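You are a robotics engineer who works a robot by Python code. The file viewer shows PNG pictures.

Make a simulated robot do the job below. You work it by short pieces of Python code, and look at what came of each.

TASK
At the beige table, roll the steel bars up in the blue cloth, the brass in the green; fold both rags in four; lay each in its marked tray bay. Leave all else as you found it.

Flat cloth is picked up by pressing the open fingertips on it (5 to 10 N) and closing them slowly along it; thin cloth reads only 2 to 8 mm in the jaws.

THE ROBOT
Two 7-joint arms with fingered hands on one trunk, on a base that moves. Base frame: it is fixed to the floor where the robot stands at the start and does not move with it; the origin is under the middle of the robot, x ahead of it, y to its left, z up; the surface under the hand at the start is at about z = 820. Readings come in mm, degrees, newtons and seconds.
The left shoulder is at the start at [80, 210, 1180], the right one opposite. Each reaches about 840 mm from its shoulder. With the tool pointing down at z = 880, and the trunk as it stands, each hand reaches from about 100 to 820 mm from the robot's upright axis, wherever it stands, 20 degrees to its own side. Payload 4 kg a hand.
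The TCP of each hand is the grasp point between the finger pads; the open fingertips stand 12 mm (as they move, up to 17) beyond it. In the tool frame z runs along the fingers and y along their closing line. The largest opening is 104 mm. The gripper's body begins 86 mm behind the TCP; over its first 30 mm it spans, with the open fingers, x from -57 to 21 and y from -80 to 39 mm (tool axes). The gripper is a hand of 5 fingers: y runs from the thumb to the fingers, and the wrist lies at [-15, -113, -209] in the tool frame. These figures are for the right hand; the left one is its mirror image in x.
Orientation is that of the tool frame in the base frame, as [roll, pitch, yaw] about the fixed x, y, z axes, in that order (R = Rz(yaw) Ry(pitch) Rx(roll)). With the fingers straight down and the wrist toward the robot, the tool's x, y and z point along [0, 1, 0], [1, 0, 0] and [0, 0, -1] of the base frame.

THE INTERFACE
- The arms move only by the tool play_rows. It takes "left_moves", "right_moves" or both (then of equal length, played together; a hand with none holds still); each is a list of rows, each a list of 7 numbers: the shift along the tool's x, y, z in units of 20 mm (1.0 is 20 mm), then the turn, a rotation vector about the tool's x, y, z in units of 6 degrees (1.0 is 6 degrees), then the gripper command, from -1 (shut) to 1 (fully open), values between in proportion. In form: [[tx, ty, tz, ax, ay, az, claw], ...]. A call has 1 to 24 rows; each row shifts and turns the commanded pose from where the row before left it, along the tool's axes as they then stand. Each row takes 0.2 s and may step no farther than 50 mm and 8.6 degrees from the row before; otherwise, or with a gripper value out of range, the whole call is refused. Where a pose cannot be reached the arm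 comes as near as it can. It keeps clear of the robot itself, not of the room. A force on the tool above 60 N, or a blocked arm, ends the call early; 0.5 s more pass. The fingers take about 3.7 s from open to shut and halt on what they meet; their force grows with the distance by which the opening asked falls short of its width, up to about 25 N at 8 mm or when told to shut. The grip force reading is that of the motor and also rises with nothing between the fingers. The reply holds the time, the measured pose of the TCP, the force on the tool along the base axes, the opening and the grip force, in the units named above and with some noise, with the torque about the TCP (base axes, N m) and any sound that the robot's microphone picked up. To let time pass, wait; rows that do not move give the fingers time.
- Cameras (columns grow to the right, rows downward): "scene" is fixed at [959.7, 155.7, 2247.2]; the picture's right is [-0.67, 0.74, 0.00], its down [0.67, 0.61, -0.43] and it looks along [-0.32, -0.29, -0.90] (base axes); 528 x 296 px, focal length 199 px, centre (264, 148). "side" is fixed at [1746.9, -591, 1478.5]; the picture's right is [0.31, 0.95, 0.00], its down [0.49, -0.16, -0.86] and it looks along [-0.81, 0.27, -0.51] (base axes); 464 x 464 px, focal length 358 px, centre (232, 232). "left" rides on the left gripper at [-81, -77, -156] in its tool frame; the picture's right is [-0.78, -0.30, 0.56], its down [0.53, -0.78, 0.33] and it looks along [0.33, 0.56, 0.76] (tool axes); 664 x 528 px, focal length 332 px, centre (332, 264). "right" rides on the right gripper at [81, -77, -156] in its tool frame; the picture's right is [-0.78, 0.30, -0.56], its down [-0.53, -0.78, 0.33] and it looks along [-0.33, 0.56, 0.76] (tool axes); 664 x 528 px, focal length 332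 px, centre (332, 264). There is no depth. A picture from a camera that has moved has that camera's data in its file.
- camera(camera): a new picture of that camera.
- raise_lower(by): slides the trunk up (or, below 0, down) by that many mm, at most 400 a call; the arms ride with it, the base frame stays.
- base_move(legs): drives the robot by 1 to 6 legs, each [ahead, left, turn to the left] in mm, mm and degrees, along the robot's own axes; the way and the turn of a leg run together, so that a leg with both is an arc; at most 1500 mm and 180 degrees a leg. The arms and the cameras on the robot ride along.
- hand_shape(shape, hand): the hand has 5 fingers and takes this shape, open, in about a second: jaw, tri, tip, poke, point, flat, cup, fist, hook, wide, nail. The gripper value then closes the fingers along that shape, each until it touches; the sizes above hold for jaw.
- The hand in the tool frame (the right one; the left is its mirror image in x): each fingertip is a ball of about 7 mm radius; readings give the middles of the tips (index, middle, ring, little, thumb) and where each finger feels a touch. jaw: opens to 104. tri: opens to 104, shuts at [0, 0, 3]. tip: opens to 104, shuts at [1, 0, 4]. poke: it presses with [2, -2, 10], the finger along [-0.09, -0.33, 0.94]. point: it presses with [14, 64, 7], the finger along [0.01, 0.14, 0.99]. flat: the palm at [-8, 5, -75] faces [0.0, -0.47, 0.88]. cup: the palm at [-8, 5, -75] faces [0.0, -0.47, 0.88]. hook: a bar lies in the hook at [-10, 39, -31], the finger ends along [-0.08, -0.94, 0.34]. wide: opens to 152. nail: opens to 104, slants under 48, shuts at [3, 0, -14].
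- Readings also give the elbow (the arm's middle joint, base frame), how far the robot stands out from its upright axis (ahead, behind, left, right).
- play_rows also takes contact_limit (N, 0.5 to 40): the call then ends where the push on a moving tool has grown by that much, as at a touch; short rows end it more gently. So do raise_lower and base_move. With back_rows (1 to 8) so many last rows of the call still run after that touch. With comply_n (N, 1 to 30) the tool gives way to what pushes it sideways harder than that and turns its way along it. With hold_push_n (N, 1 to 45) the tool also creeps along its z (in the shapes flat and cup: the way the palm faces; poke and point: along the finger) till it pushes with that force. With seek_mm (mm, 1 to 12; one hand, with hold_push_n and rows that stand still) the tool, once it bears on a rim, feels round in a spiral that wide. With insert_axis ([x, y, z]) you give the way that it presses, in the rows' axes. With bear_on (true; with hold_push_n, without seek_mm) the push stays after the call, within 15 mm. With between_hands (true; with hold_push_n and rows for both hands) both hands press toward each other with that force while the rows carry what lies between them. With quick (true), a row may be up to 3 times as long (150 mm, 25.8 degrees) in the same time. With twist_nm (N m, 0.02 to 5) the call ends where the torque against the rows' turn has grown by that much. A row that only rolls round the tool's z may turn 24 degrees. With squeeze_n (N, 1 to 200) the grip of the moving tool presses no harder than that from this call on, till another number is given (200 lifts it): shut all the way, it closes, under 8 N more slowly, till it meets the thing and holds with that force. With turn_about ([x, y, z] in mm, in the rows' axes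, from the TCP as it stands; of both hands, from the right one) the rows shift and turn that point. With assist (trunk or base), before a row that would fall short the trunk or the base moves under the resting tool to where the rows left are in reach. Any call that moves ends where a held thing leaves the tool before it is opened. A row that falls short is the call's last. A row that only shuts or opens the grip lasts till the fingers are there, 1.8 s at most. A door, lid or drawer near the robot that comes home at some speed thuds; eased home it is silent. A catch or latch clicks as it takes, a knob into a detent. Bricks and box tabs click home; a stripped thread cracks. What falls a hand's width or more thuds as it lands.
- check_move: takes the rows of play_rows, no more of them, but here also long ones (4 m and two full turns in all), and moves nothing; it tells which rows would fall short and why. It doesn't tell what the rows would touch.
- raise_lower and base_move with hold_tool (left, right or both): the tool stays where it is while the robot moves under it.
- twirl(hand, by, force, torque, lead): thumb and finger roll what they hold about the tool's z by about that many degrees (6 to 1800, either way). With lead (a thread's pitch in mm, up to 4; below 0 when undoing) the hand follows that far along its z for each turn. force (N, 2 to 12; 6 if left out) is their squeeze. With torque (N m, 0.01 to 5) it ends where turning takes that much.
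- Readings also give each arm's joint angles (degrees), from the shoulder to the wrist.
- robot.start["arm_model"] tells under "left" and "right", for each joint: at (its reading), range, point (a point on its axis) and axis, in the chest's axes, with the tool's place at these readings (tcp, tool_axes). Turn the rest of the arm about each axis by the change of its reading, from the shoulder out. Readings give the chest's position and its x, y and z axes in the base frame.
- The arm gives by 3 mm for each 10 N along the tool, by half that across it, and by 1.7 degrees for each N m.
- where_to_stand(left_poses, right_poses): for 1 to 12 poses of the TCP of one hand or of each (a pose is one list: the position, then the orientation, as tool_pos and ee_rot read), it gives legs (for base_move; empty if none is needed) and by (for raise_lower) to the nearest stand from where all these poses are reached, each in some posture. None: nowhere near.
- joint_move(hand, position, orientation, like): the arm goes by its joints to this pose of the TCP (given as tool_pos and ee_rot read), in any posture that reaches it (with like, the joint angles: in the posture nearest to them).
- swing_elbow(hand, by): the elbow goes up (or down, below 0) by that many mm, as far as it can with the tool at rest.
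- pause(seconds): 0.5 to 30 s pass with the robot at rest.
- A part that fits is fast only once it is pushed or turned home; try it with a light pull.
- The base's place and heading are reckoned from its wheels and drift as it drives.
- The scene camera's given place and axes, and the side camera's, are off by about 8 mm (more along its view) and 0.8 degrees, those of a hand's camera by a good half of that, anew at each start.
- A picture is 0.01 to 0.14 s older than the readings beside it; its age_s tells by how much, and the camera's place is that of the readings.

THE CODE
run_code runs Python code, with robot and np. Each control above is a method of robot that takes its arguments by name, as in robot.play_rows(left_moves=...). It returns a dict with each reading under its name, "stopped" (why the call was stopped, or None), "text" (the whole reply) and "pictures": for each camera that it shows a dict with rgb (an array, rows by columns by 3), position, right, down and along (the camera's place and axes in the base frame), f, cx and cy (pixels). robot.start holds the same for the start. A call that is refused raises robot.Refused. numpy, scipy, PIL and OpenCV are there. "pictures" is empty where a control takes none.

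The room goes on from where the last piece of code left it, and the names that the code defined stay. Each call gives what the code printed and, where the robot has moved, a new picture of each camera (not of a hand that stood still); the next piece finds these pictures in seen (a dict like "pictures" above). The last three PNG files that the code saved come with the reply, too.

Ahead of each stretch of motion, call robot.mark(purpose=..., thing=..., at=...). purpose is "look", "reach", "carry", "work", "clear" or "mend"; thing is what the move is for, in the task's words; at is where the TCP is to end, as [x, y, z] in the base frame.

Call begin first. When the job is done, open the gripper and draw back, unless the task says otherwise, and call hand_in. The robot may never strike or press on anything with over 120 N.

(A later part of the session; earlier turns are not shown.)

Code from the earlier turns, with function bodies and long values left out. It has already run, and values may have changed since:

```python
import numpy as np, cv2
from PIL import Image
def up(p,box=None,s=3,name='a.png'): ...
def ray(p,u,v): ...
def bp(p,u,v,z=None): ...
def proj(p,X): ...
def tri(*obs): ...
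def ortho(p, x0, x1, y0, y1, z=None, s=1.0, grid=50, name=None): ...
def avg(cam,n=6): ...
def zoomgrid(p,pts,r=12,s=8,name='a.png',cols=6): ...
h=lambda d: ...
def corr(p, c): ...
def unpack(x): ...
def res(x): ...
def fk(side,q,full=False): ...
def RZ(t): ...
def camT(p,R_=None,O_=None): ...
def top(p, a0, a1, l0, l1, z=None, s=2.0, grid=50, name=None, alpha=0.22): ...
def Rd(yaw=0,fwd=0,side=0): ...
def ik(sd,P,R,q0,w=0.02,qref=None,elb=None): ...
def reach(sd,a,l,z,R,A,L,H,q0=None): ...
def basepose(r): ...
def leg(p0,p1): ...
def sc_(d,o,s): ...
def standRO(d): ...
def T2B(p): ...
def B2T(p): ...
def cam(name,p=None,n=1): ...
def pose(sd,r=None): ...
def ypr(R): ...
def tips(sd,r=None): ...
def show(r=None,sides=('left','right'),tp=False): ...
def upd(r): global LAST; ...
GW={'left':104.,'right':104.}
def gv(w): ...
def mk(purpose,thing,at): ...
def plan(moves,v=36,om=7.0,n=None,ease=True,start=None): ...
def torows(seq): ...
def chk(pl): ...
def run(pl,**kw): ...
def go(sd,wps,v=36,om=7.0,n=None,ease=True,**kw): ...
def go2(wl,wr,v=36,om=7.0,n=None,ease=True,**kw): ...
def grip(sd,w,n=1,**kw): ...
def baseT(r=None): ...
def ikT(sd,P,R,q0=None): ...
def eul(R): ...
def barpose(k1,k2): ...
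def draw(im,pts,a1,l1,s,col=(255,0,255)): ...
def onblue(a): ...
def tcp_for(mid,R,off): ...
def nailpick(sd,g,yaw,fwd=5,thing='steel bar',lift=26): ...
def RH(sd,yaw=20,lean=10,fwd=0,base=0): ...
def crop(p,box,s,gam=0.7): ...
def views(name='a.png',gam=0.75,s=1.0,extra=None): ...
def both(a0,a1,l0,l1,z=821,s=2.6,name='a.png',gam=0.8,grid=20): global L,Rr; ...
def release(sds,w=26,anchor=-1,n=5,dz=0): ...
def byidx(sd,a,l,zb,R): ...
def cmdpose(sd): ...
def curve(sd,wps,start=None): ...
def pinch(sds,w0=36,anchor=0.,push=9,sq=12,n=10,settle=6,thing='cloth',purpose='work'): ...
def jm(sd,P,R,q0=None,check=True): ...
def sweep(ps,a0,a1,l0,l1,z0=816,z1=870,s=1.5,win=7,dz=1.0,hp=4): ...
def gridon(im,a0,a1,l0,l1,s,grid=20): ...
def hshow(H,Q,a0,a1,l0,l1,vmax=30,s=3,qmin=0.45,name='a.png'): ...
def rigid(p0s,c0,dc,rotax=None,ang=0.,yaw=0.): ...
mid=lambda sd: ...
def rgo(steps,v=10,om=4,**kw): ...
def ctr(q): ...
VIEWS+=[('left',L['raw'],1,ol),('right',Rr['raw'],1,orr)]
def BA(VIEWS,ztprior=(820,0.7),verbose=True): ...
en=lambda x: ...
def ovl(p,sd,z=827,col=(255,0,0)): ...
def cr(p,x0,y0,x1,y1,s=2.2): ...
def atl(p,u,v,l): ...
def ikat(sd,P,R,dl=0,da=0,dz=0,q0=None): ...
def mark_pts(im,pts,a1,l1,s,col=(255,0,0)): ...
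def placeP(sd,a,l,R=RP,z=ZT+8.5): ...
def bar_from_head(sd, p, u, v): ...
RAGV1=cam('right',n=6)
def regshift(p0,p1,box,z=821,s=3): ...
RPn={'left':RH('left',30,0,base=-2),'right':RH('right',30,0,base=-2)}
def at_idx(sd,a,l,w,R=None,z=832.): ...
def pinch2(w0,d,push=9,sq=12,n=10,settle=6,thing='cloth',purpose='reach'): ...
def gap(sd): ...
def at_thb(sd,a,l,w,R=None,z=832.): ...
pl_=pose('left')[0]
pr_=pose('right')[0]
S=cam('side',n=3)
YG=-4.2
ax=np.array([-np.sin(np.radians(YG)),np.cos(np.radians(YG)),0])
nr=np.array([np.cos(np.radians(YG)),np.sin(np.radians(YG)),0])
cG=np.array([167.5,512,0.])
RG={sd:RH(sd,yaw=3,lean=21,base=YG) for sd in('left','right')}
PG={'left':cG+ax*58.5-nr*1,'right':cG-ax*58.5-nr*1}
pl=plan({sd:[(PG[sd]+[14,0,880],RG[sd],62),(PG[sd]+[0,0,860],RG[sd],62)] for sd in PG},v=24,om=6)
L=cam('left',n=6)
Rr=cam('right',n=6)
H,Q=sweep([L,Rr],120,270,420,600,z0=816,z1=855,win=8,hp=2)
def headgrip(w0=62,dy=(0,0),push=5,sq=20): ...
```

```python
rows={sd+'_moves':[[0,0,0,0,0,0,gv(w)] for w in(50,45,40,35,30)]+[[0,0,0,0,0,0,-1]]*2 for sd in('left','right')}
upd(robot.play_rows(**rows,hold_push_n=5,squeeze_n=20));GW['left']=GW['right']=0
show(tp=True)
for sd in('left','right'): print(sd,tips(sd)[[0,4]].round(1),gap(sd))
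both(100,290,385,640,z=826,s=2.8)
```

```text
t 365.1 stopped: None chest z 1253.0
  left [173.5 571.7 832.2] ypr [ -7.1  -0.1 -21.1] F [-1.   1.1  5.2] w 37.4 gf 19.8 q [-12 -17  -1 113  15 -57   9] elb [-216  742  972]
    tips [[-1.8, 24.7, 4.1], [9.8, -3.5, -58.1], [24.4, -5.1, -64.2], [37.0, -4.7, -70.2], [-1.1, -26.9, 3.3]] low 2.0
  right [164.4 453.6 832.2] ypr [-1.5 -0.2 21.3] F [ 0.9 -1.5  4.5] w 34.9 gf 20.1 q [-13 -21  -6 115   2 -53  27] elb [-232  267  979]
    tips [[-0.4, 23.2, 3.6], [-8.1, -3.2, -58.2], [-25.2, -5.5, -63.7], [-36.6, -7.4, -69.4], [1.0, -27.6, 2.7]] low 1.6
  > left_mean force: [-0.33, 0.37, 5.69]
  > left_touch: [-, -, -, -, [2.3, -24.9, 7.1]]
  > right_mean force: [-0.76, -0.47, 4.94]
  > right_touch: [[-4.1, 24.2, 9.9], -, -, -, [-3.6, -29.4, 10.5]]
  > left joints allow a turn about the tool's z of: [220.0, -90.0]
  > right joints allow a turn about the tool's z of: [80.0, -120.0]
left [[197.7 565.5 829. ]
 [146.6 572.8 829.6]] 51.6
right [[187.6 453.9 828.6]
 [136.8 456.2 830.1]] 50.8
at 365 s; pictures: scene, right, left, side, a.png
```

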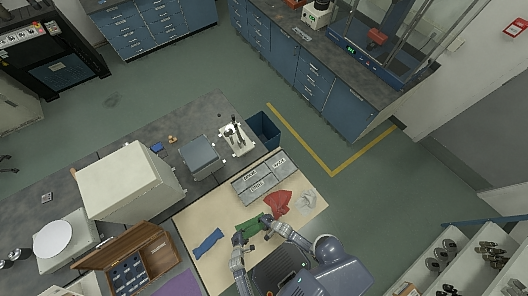

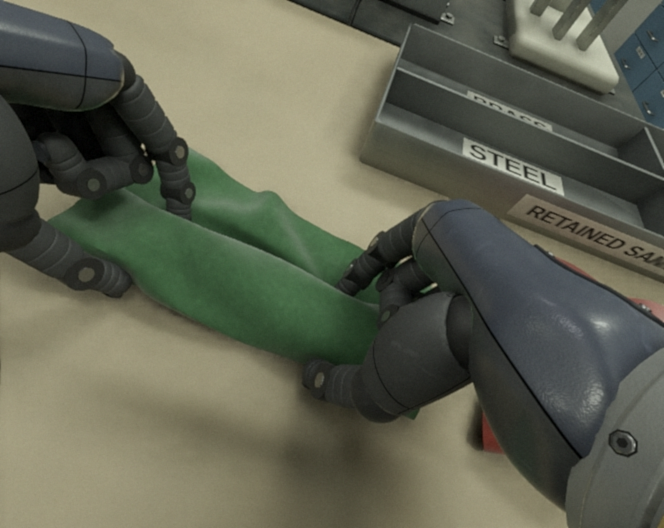

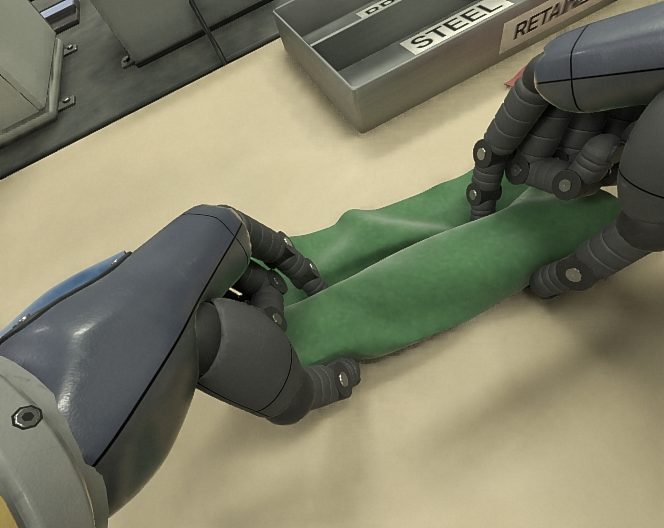

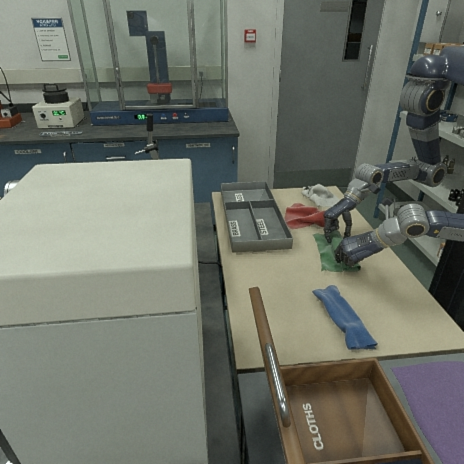

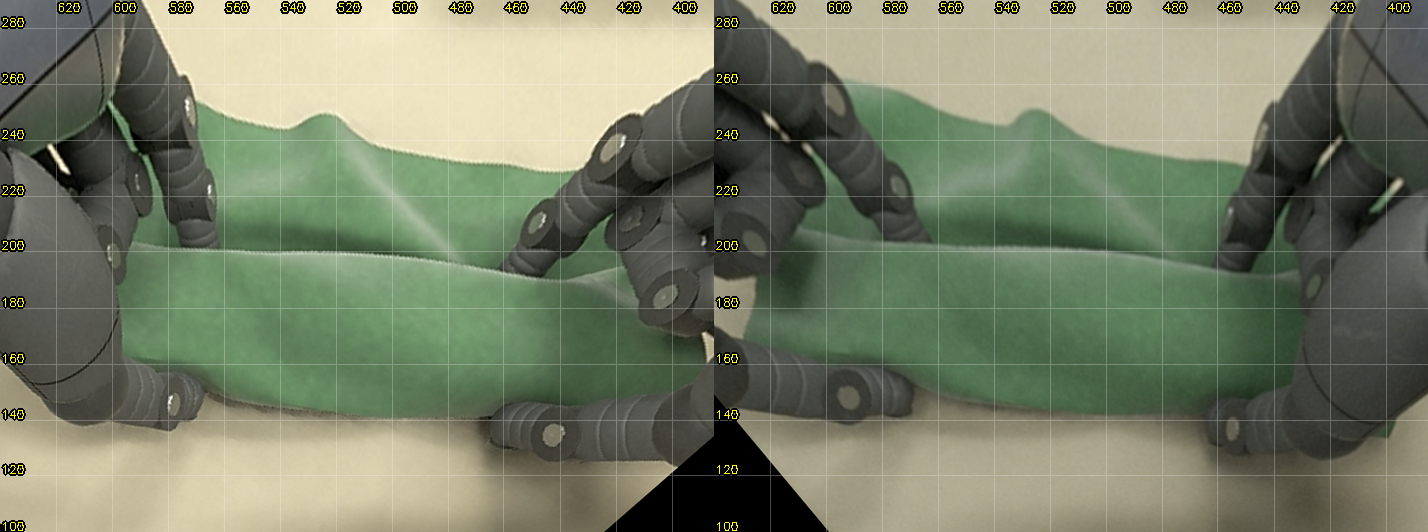

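```python
G0={sd:(pose(sd)[0],RG[sd]) for sd in PG};c0=(G0['left'][0]+G0['right'][0])/2;print(c0)
dG=np.array([410,628,0])-c0*[1,1,0]
mk('work','green cloth roll',G0['left'][0]+dG)
rgo([([0,0,14],),([3,0,36],),([10,2,60],)],v=10)
show(tp=True);print(gap('left'),gap('right'))
S=cam('side',n=2);Image.fromarray(cv2.resize(S['rgb'][195:285,295:405],None,fx=9,fy=9,interpolation=cv2.INTER_CUBIC)).save('a.png')
```

```text
[168.9582572  512.63020858 832.2       ]
t 367.4 stopped: None chest z 1253.0
  left [184.3 573.7 891.9] ypr [ -7.  -0. -21.] F [-0.4  2.2  0.1] w 36.5 gf 19.6 q [-12 -11  -1 121  14 -70  12] elb [-188  735  963]
    tips [[-1.8, 24.7, 4.1], [9.8, -3.5, -58.1], [24.6, -4.4, -66.5], [36.9, -4.9, -71.0], [-1.1, -26.9, 3.3]] low 61.7
  right [175.2 455.2 888.8] ypr [-1.3 -0.1 20.8] F [ 0.9 -2.8 -2.4] w 33.9 gf 20.5 q [-13 -15  -8 123   1 -66  28] elb [-204  274  968]
    tips [[2.4, 24.5, 3.8], [-9.1, -2.0, -59.7], [-25.5, -4.2, -65.6], [-37.4, -5.9, -70.2], [1.0, -27.6, 2.7]] low 59.1
  > left_touch: [-, -, -, -, [-1.3, -19.6, 3.4]]
  > right_touch: [-, -, -, -, [1.1, -20.1, 3.0]]
  > left joints allow a turn about the tool's z of: [220.0, -70.0]
  > right joints allow a turn about the tool's z of: [60.0, -240.0]
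51.6 52.1
at 368 s; pictures: scene, right, left, side, a.png
```

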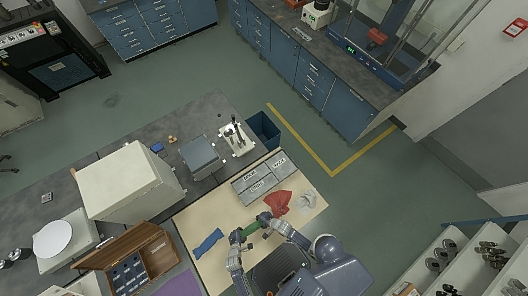

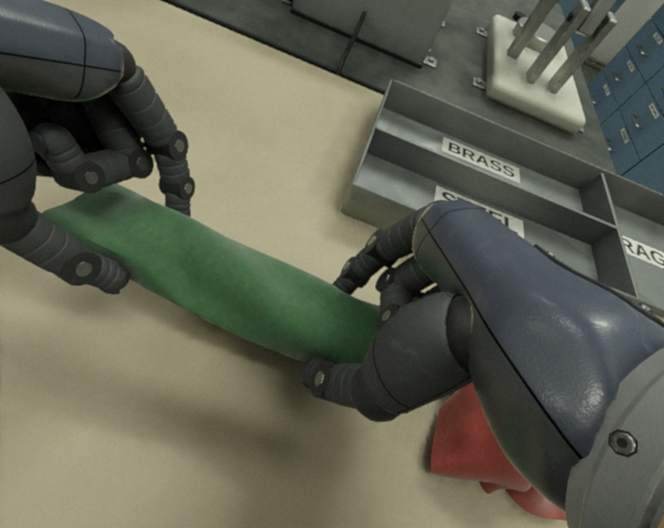

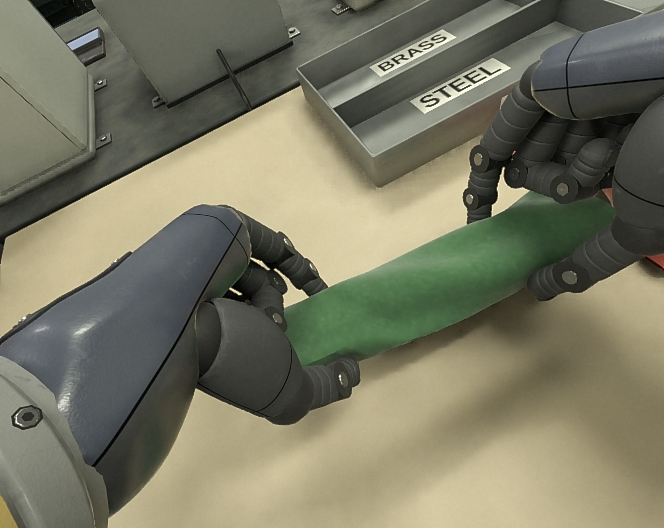

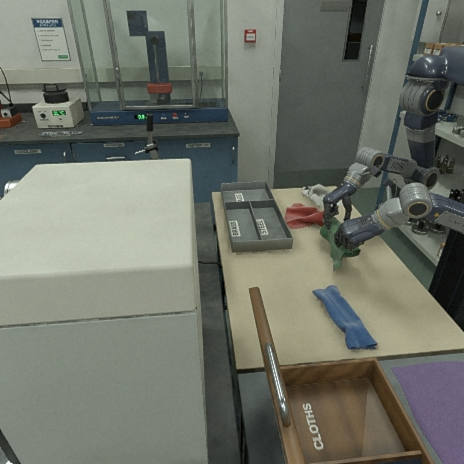

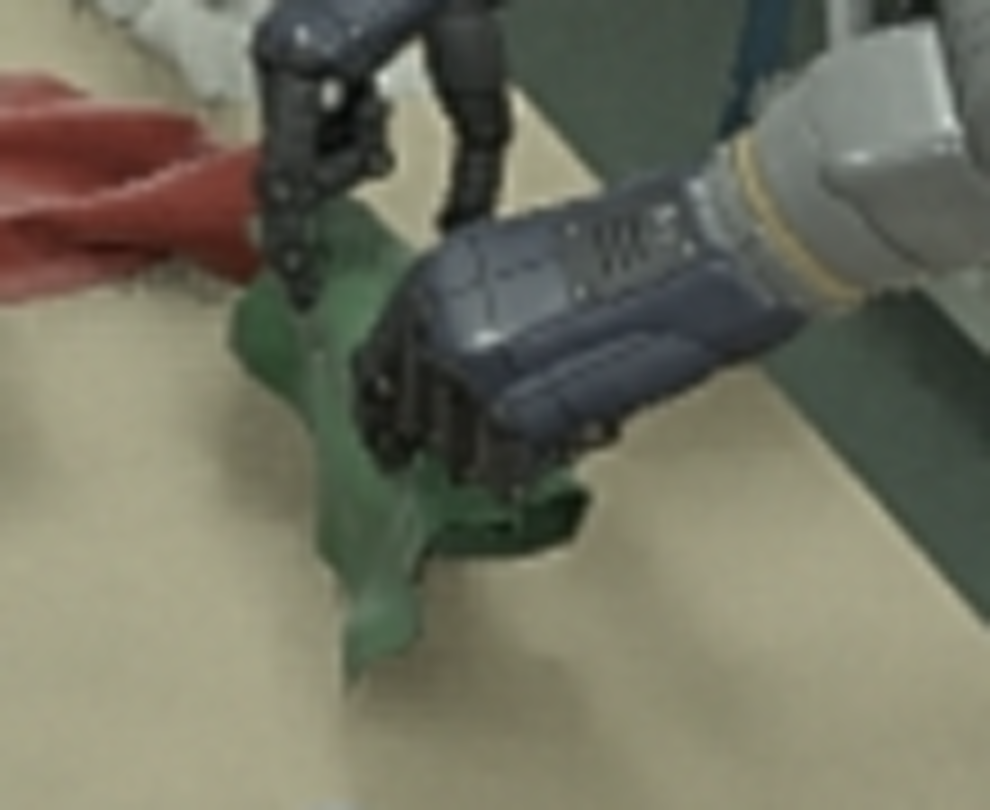

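```python
def st(a,l,z,yaw=0.): return (np.array([a-c0[0],l-c0[1],z]),None,0.,yaw)
mk('work','green cloth roll',G0['left'][0]+[425-c0[0],628-c0[1],0])
rgo([st(230,560,80,1),st(295,608,82,3),st(338,626,66,4.2),st(362,628,52,4.2),st(388,628,42,4.2)],v=17)
show(tp=True);print(gap('left'),gap('right'))
S=cam('side',n=2);Image.fromarray(cv2.resize(S['rgb'][225:315,245:355],None,fx=9,fy=9,interpolation=cv2.INTER_CUBIC)).save('a.png')
```

```text
t 371.5 stopped: None chest z 1253.0
  left [388.8 687.  874.6] ypr [ -3.1  -0.2 -21.2] F [-2.1  2.2 -0.5] w 36.5 gf 19.9 q [  2  25  11  79  23 -72  -9] elb [ -1 719 974]
    tips [[-1.8, 24.7, 4.1], [9.8, -3.5, -58.1], [24.6, -4.4, -66.5], [36.9, -4.9, -71.0], [-0.4, -27.4, 3.0]] low 44.3
  right [387.3 570.  874.8] ypr [ 3.  -0.2 21. ] F [-0.2 -2.5 -0.8] w 33.9 gf 20.0 q [-17  31 -11  71   6 -60  32] elb [ 21 336 986]
    tips [[2.4, 24.5, 3.8], [-9.1, -2.0, -59.7], [-25.5, -4.2, -65.6], [-37.4, -5.9, -70.2], [1.0, -27.6, 2.7]] low 45.0
  > left_touch: [-, -, -, -, [1.7, -19.9, 3.0]]
  > right_touch: [[3.0, 18.1, 3.5], -, -, -, [-0.2, -20.2, 3.0]]
  > left joints allow a turn about the tool's z of: [90.0, -140.0]
  > right joints allow a turn about the tool's z of: [100.0, -100.0]
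52.1 52.1
at 372 s; pictures: scene, right, left, side, a.png
```

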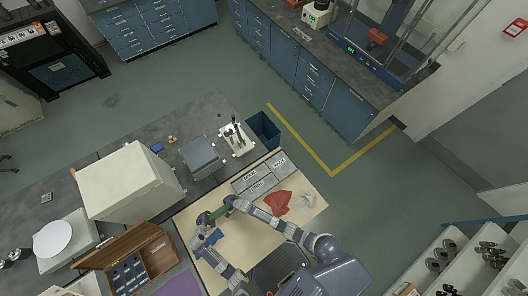

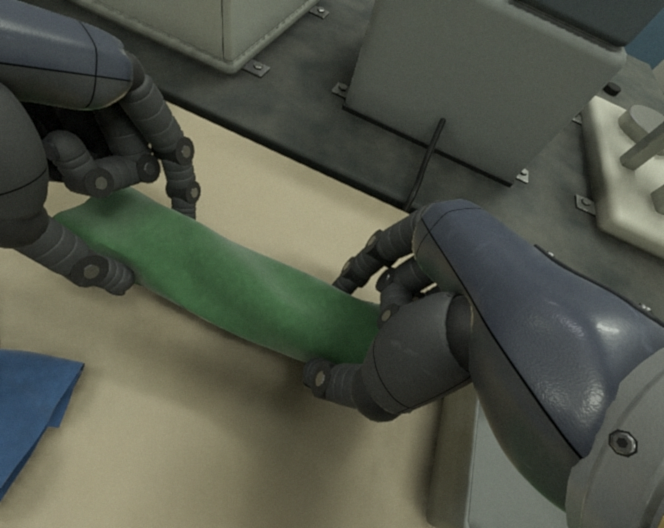

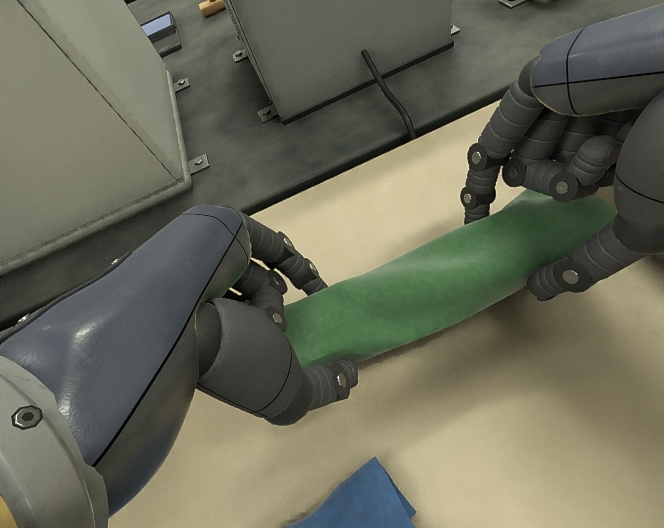

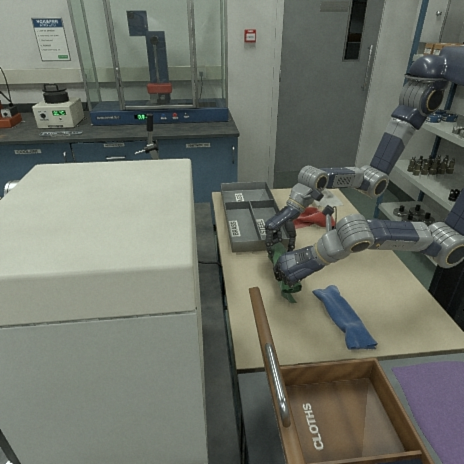

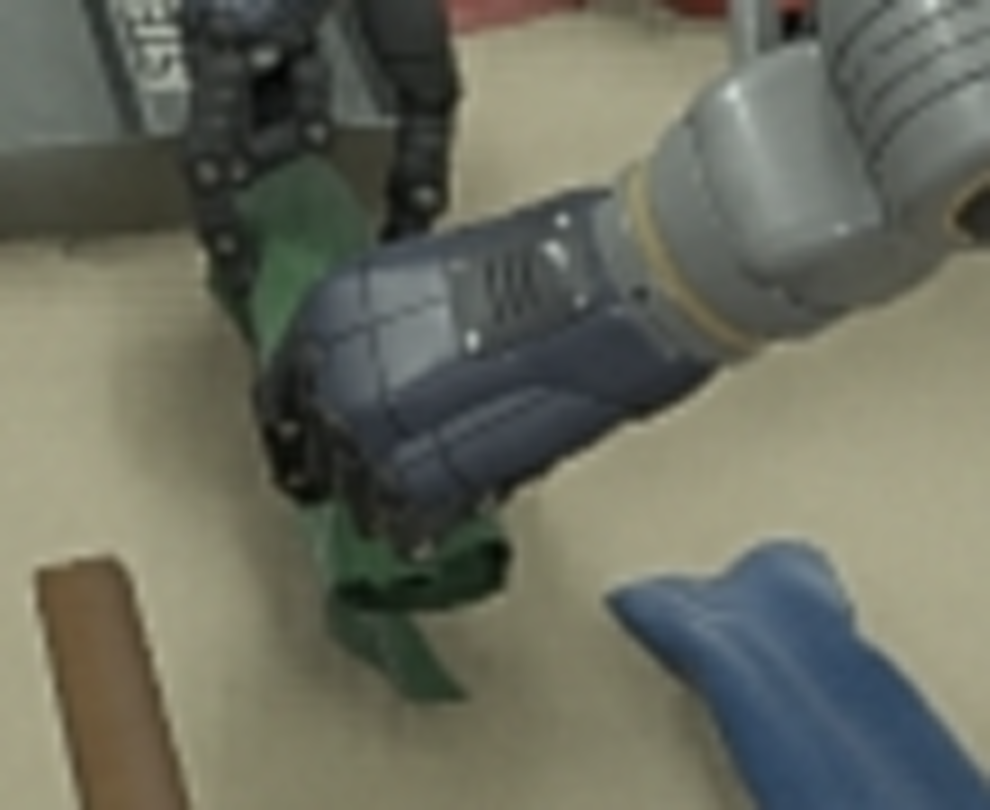

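```python
rgo([st(408,628,32,4.2),st(423,628,15,4.2),st(427,628,1.0,4.2)],v=9)
show(tp=True);print(gap('left'),gap('right'))
GREEN_G={sd:pose(sd) for sd in PG};GREEN_T={sd:tips(sd)[[0,4]] for sd in PG};print(GREEN_T)
mk('clear','green cloth roll',GREEN_G['left'][0]+[0,0,70])
GW['left']=GW['right']=36
grip(['left','right'],56,n=1)
go2([(GREEN_G['left'][0]+[0,0,34],GREEN_G['left'][1],56),(GREEN_G['left'][0]+[-14,2,72],RH('left',yaw=8,lean=16),56)],
    [(GREEN_G['right'][0]+[0,0,34],GREEN_G['right'][1],56),(GREEN_G['right'][0]+[-14,-16,72],RH('right',yaw=8,lean=16),56)],v=22)
show()
both(340,520,490,770,z=830,s=2.6)
```

```text
t 374.4 stopped: None chest z 1253.0
  left [428.  686.8 833.9] ypr [ -2.9   0.1 -20.8] F [-0.2  1.1  0.3] w 36.5 gf 20.4 q [  2  31  10  64  23 -62 -14] elb [ 23 721 985]
    tips [[-1.8, 24.7, 4.1], [9.8, -3.5, -58.1], [24.6, -4.4, -66.5], [36.9, -4.9, -71.0], [-0.4, -27.4, 3.0]] low 3.7
  right [427.  569.7 833.5] ypr [ 3.2 -0.1 21.1] F [ 1.6 -4.2 -1.3] w 33.9 gf 20.0 q [-17  36 -11  55   9 -49  28] elb [  46  343 1000]
    tips [[3.6, 24.9, 3.3], [-9.1, -2.0, -59.7], [-25.5, -4.2, -65.6], [-37.4, -5.9, -70.2], [-0.6, -27.3, 3.5]] low 3.1
  > left_touch: [-, -, -, -, [-0.8, -19.8, 2.0]]
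  > right_touch: [[3.0, 17.8, 5.3], -, -, -, [0.5, -21.0, 2.6]]
  > left joints allow a turn about the tool's z of: [60.0, -110.0]
  > right joints allow a turn about the tool's z of: [70.0, -70.0]
52.1 52.4
{'left': array([[452.55268917, 682.38354801, 830.74671307],
       [400.60680334, 686.74312307, 831.1928648 ]]), 'right': array([[451.63912289, 575.6136793 , 831.67670161],
       [399.72916031, 568.88522129, 830.06312239]])}
t 377.2 stopped: None chest z 1253.0
  left [414.  689.3 905.8] ypr [ -8.1   0.4 -15.9] F [ 0.5 -0.5  1.2] w 56.0 gf 0.1 q [  2  33   8  76  20 -76 -12] elb [ 34 723 990]
  right [412.8 553.4 905.8] ypr [ 8.1  0.3 15.8] F [1.3 0.4 1.8] w 58.2 gf 0.1 q [-14  38 -12  68   9 -65  23] elb [  54  339 1004]
  > left joints allow a turn about the tool's z of: [80.0, -130.0]
  > right joints allow a turn about the tool's z of: [90.0, -90.0]
at 377 s; pictures: scene, right, left, side, a.png
```

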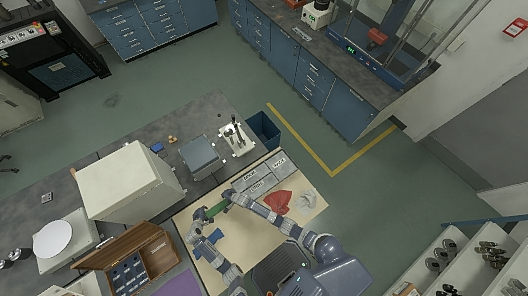

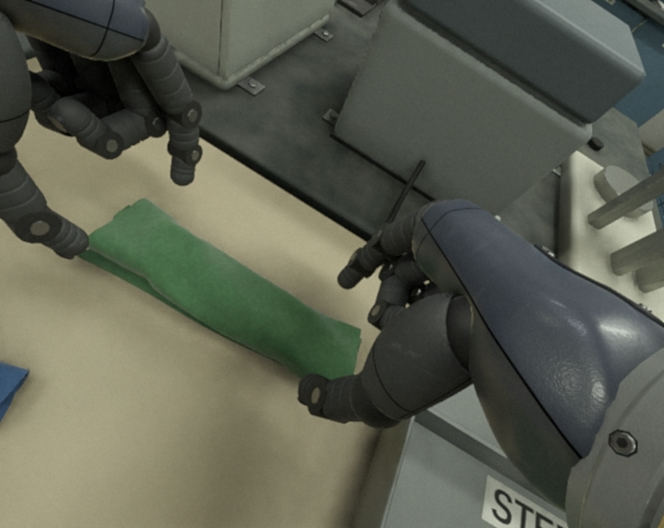

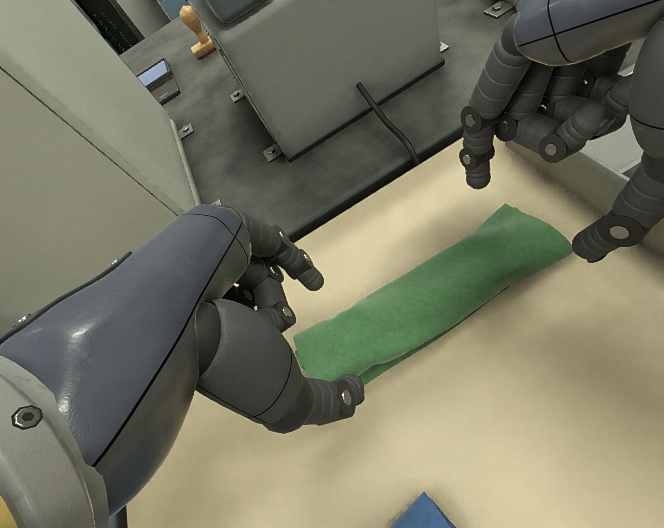

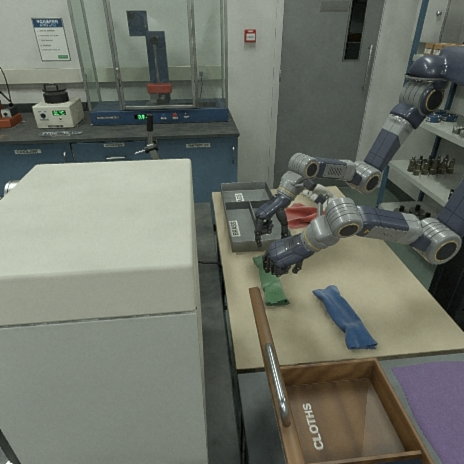

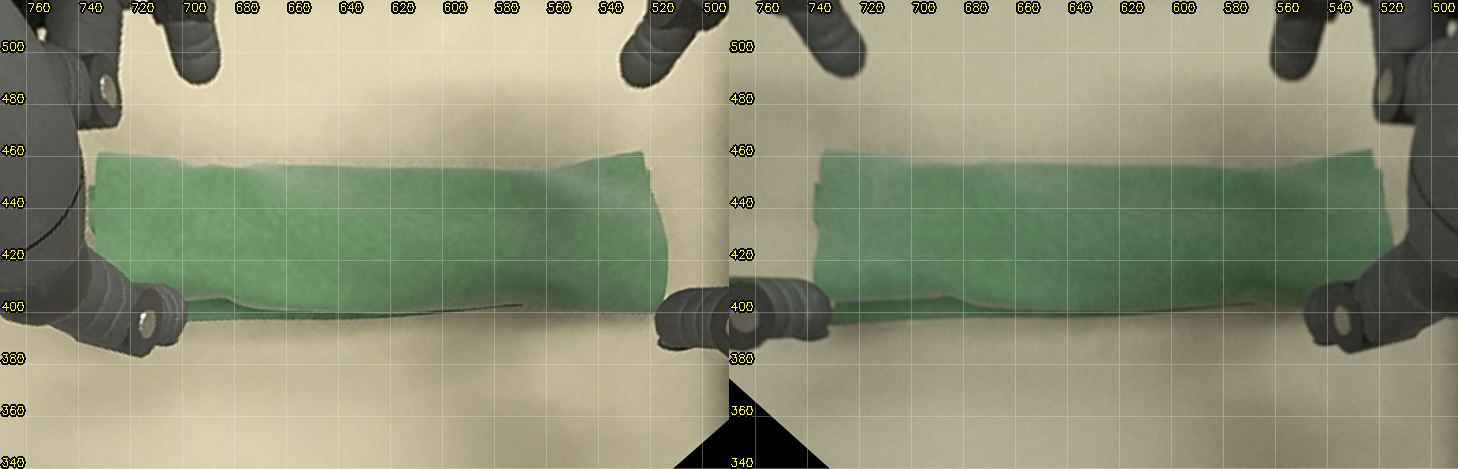

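```python
C=cam('scene',n=8);S=cam('side',n=8)
def gam(im,g=0.8): return (255*(im/255.)**g).astype(np.uint8)
i1=top(C,0,340,-30,400,z=828,s=2.4,grid=20)
i2=top(RAGV1,60,340,100,400,z=824,s=3.2,grid=20)
Image.fromarray(gam(i1)).save('a.png');Image.fromarray(gam(i2)).save('b.png')
Image.fromarray(gam(cv2.resize(S['rgb'][175:240,275:355],None,fx=14,fy=14,interpolation=cv2.INTER_CUBIC))).save('c.png')
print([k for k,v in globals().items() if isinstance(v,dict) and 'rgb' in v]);print(list(VIEWS.keys()) if isinstance(VIEWS,dict) else len(VIEWS))
```

```text
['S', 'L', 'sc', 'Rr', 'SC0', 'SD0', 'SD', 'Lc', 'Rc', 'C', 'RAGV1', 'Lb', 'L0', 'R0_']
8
at 377 s; pictures: a.png, b.png, c.png
```

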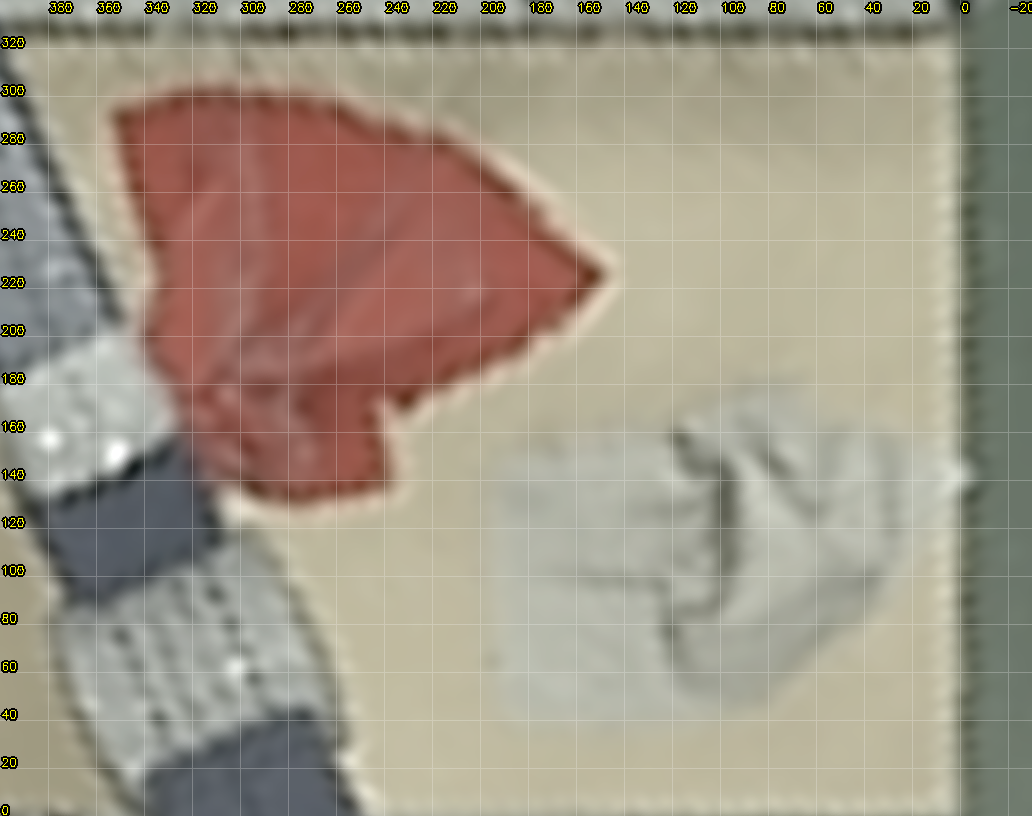

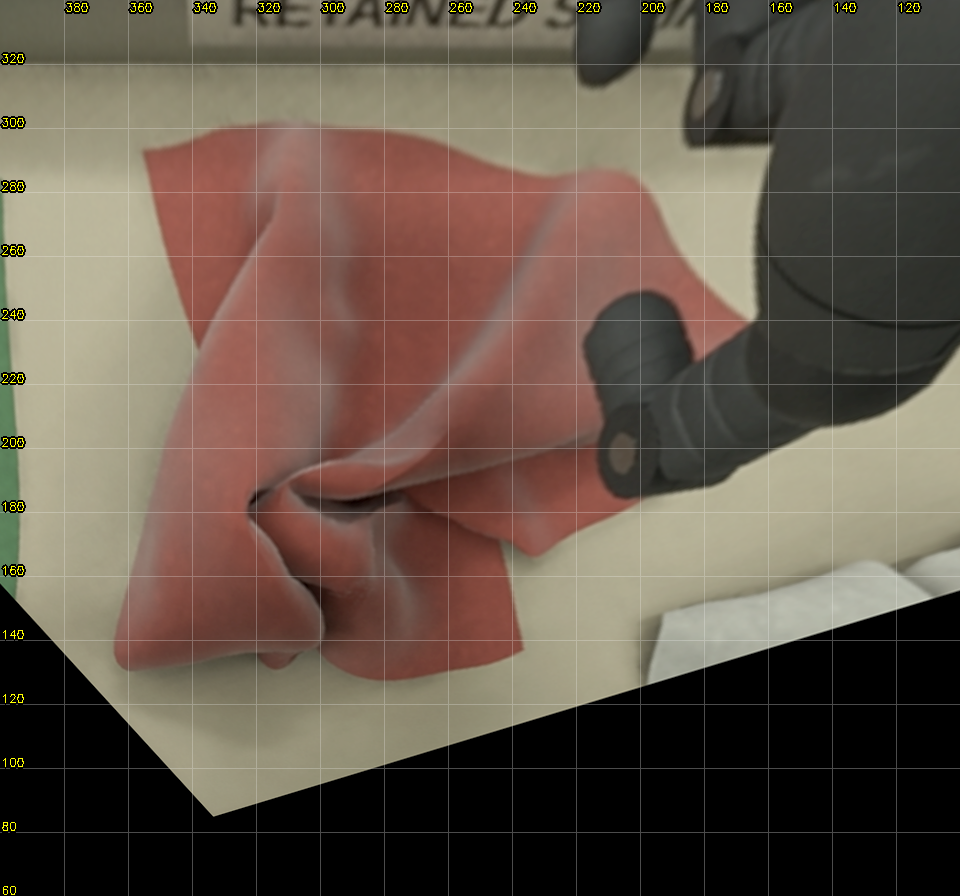

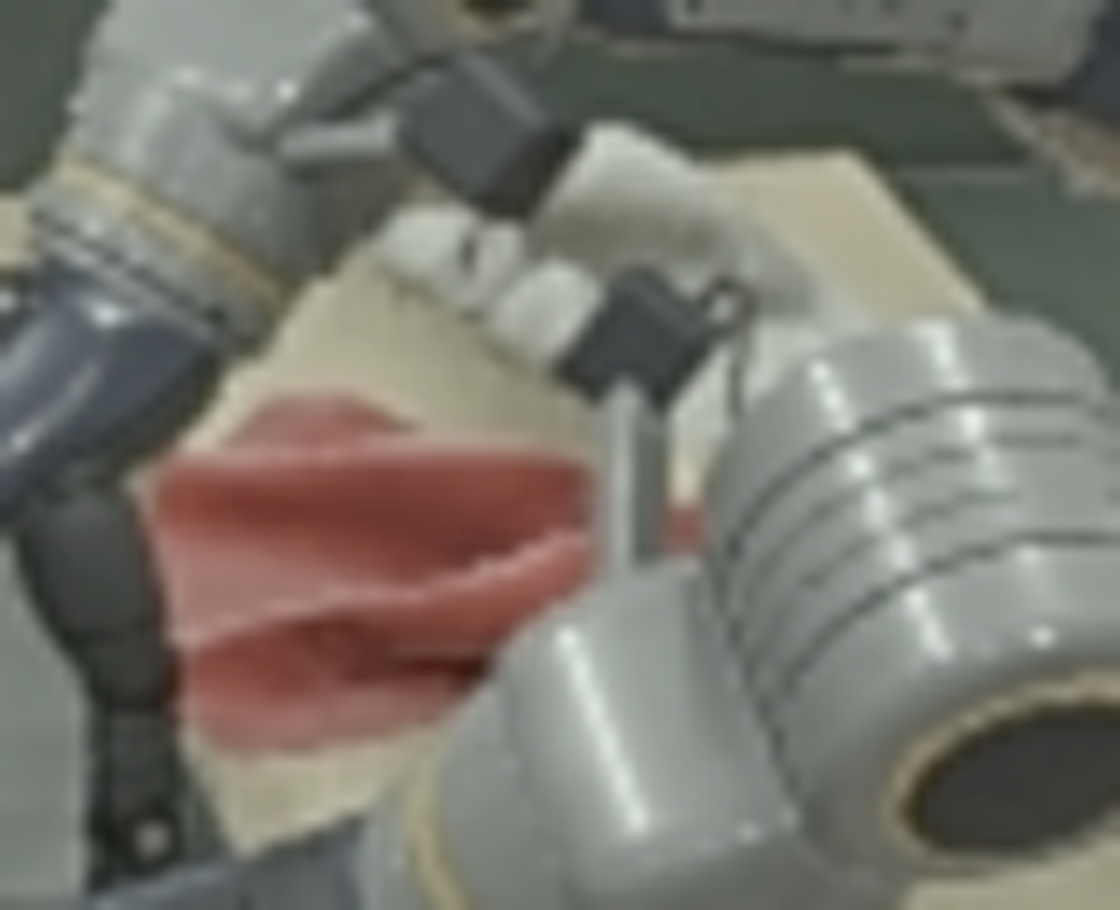

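```python
print(baseT())
Q0=np.array([-15,5,0,105,10,-70,-15.])
tests=[('right',(215,172,832),Rd(-47)),('left',(270,338,832),Rd(0)),('right',(250,230,1085),Rd(12)),('left',(250,460,1085),Rd(-12)),
       ('right',(160,300,1085),Rd(-28)),('left',(305,475,1085),Rd(-52)),('right',(60,300,930),Rd(-28)),('left',(205,475,930),Rd(-52)),
       ('left',(225,560,832),Rd(10)),('right',(300,495,832),Rd(90)),('left',(470,140,832),Rd(-40)),('right',(470,40,832),Rd(40)),('right',(50,180,832),Rd(0))]
for dz in(0,70,140):
    print('dz',dz)
    for sd,P,R in tests: print('  ',sd,P,round(ypr(R)[0]),ikat(sd,P,R,dl=-165,dz=dz,q0=Q0))
```

```text
[-1.92058640e+02  5.07745526e+02  3.35321375e-01]
dz 0
   right (215, 172, 832) -47 ([-19, -1, -5, 104, -35, -90, 68], np.float64(0.0), [-135, 125, 954])
   left (270, 338, 832) 0 ([-31, 13, -7, 90, -21, -73, 39], np.float64(0.0), [-69, 533, 956])
   right (250, 230, 1085) 12 ([28, 52, -47, 121, 34, -113, 34], np.float64(0.1), [83, 16, 1057])
   left (250, 460, 1085) -12 ([27, 52, -48, 120, 34, -113, 34], np.float64(0.1), [84, 674, 1058])
   right (160, 300, 1085) -28 ([-84, 47, 39, 120, -77, -113, 19], np.float64(0.0), [-103, 345, 1037])
   left (305, 475, 1085) -52 ([13, 48, -14, 98, 43, -113, -25], np.float64(0.0), [92, 608, 1039])
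   right (60, 300, 930) -28 ([22, -22, -83, 125, -62, -105, 61], np.float64(0.1), [-223, 159, 975])
   left (205, 475, 930) -52 ([-3, 8, 7, 116, 30, -101, -45], np.float64(0.0), [-88, 552, 953])
   left (225, 560, 832) 10 ([-6, -9, 5, 111, -7, -66, 12], np.float64(0.0), [-179, 561, 960])
   right (300, 495, 832) 90 ([-29, 43, -3, 47, 35, -72, -64], np.float64(0.0), [58, 227, 1022])
   left (470, 140, 832) -40 ([-34, 67, -3, 4, 9, -28, -10], np.float64(31.5), [112, 409, 1116])
   right (470, 40, 832) 40 ([18, 55, 9, 26, 28, -66, -72], np.float64(0.1), [115, 68, 1067])
   right (50, 180, 832) 0 ([5, -53, -10, 130, -10, -41, 4], np.float64(0.0), [-360, 154, 1087])
dz 70
   right (215, 172, 832) -47 ([-18, -4, -6, 93, -36, -78, 75], np.float64(0.0), [-147, 122, 1025])
   left (270, 338, 832) 0 ([-31, 11, -8, 79, -24, -61, 45], np.float64(0.0), [-79, 539, 1024])
   right (250, 230, 1085) 12 ([-14, 23, 2, 121, -1, -107, -1], np.float64(0.0), [-15, 162, 1040])
   left (250, 460, 1085) -12 ([-15, 23, 2, 121, -1, -107, 0], np.float64(0.0), [-15, 530, 1040])
   right (160, 300, 1085) -28 ([-84, 29, 39, 121, -60, -113, 35], np.float64(0.0), [-111, 267, 1053])
   left (305, 475, 1085) -52 ([0, 36, 3, 99, 30, -109, -39], np.float64(0.0), [49, 557, 1069])
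   right (60, 300, 930) -28 ([-34, -11, -34, 116, -45, -106, 82], np.float64(0.0), [-166, 85, 1032])
   left (205, 475, 930) -52 ([-5, 0, 9, 109, 30, -87, -52], np.float64(0.0), [-130, 554, 1023])
   left (225, 560, 832) 10 ([-5, -11, 4, 99, -8, -52, 14], np.float64(0.0), [-190, 561, 1032])
   right (300, 495, 832) 90 ([-30, 44, 1, 32, 36, -61, -74], np.float64(0.0), [58, 235, 1095])
   left (470, 140, 832) -40 ([-34, 60, -5, 4, 10, -18, -9], np.float64(55.4), [97, 418, 1156])
   right (470, 40, 832) 40 ([19, 60, 15, 4, 27, -51, -83], np.float64(4.3), [128, 60, 1157])
   right (50, 180, 832) 0 ([9, -49, -9, 115, -6, -30, -1], np.float64(0.0), [-347, 170, 1141])
dz 140
   right (215, 172, 832) -47 ([-18, -3, -6, 79, -38, -68, 84], np.float64(0.0), [-143, 123, 1095])
   left (270, 338, 832) 0 ([-32, 12, -7, 64, -28, -49, 52], np.float64(0.0), [-76, 536, 1095])
   right (250, 230, 1085) 12 ([-14, 10, 2, 118, 0, -91, 0], np.float64(0.0), [-78, 145, 1095])
   left (250, 460, 1085) -12 ([-15, 11, 2, 117, -1, -91, 0], np.float64(0.0), [-77, 546, 1094])
   right (160, 300, 1085) -28 ([-56, 11, 5, 117, -41, -113, 57], np.float64(0.1), [-92, 167, 1095])
   left (305, 475, 1085) -52 ([0, 27, 4, 96, 28, -99, -45], np.float64(0.0), [5, 555, 1116])
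   right (60, 300, 930) -28 ([-28, -16, -34, 105, -46, -91, 89], np.float64(0.0), [-192, 78, 1110])
   left (205, 475, 930) -52 ([-7, -3, 10, 98, 32, -74, -58], np.float64(0.0), [-150, 557, 1095])
   left (225, 560, 832) 10 ([-4, -10, 3, 85, -10, -39, 17], np.float64(0.0), [-184, 560, 1101])
   right (300, 495, 832) 90 ([-31, 52, 16, 4, 31, -45, -91], np.float64(4.3), [80, 257, 1195])
   left (470, 140, 832) -40 ([-34, 54, -8, 4, 11, -10, -8], np.float64(87.5), [82, 429, 1202])
   right (470, 40, 832) 40 ([18, 53, 18, 4, 30, -40, -91], np.float64(29.8), [109, 72, 1199])
   right (50, 180, 832) 0 ([12, -43, -8, 100, -2, -20, -6], np.float64(0.0), [-326, 178, 1188])
at 377 s; pictures: none, as the robot has not moved
```

```python
mk('reach','red rag',[215,172,832])
upd(robot.base_move(legs=[leg(baseT(),[-192,342,0])]));show();print(baseT())
pl=plan({'left':[([300,470,910],RH('left',14,6),44),([262,425,905],Rd(-16),36)],'right':[([290,270,915],RH('right',0,6),44),([212,176,900],Rd(-25),34)]},v=34,om=6)
chk(pl)
```

```text
t 379.1 stopped: None chest z 1253.0
  left [414.2 517.9 905.7] ypr [ -8.3   0.1 -15.8] F [-0.  -0.7  0.8] w 56.0 gf 0.0 q [  2  33   8  76  20 -76 -12] elb [ 35 554 991]
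  right [412.1 382.5 905.3] ypr [ 7.8  0.3 15.9] F [1.  2.2 1.1] w 58.2 gf 0.0 q [-14  38 -12  68   9 -65  23] elb [  52  169 1004]
[-1.93270018e+02  3.43175564e+02 -6.46786247e-02]
check(11 rows): every row is in reach
left fingertips at the last pose, as now bent (base frame): [[847.0, -51.0, 901.0], [874.0, -20.0, 952.0], [889.0, -25.0, 960.0], [901.0, -29.0, 967.0], [881.0, 12.0, 902.0]]
right fingertips at the last pose, as now bent (base frame): [[609.0, 52.0, 897.0], [626.0, 90.0, 947.0], [615.0, 102.0, 956.0], [606.0, 110.0, 962.0], [652.0, 110.0, 897.0]]
at 379 s; pictures: scene, right, left, side
```

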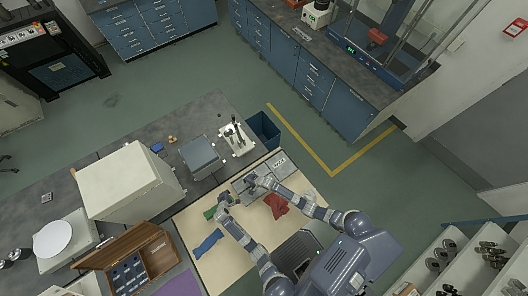

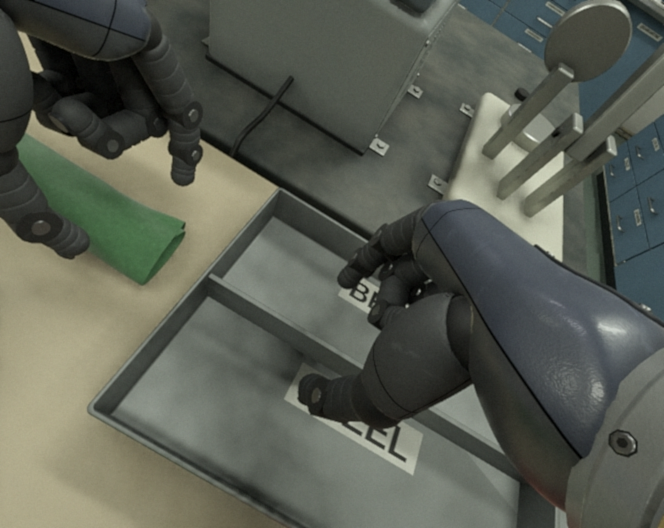

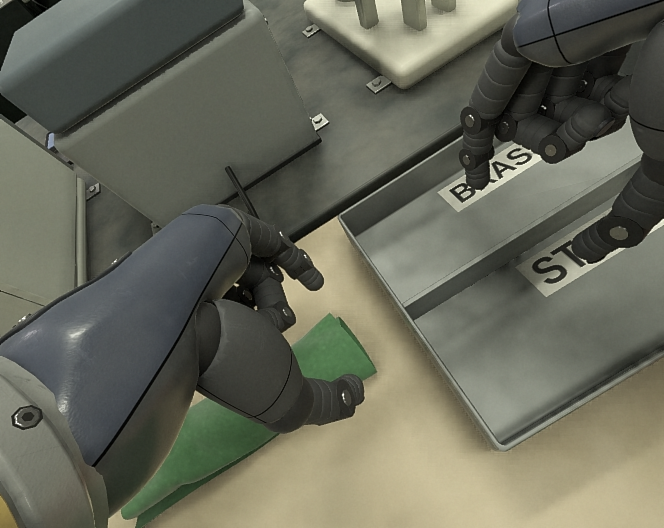

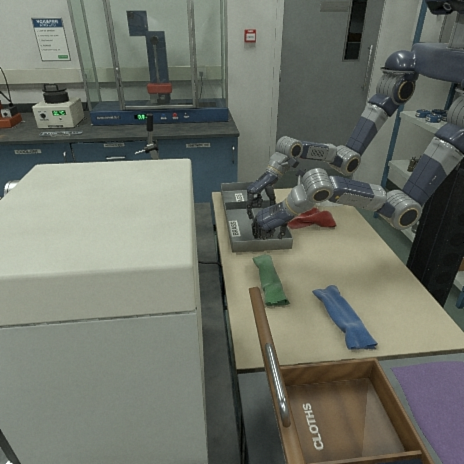

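```python
TL=cam('left',n=3);TR=cam('right',n=3)
print(tri((TL,502,449),(TR,90,410)),tri((TL,339,215),(TR,279,188)),tri((TL,403,306),(TR,208,275)))
Image.fromarray(np.hstack([top(X,310,540,300,540,z=860,s=3,grid=10) for X in(TL,TR)])).save('c.png')
run(pl);show()
L=cam('left',n=6);Rr=cam('right',n=6)
Image.fromarray(gam(np.hstack([top(X,100,340,120,390,z=823,s=2.7,grid=20) for X in(L,Rr)]))).save('a.png')
```

```text
(array([323.3426643 , 473.51307558, 860.18813201]), [array([-0.3, -0.4]), array([-0.4,  0.4])]) (array([516.30772738, 472.92161841, 866.07616377]), [array([-0.1, -0.1]), array([-0.1,  0.1])]) (array([420.26915192, 472.57175029, 859.69145877]), [array([-0.2, -0.3]), array([-0.2,  0.3])])
t 382.0 stopped: None chest z 1253.0
  left [262.  426.1 905.5] ypr [-16.   -0.1   0. ] F [ 0.6 -0.3  1.1] w 37.8 gf 0.2 q [-12   9  -5 110   0 -82   1] elb [-86 548 954]
  right [211.6 176.2 900.4] ypr [-25.1  -0.    0.1] F [ 1.6 -0.8 -0.1] w 34.6 gf 0.1 q [ -8  -2 -12 119 -26 -89  39] elb [-142  123  954]
  > left joints allow a turn about the tool's z of: [210.0, -200.0]
  > right joints allow a turn about the tool's z of: [40.0, -110.0]
at 382 s; pictures: scene, right, left, side, c.png, a.png
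```

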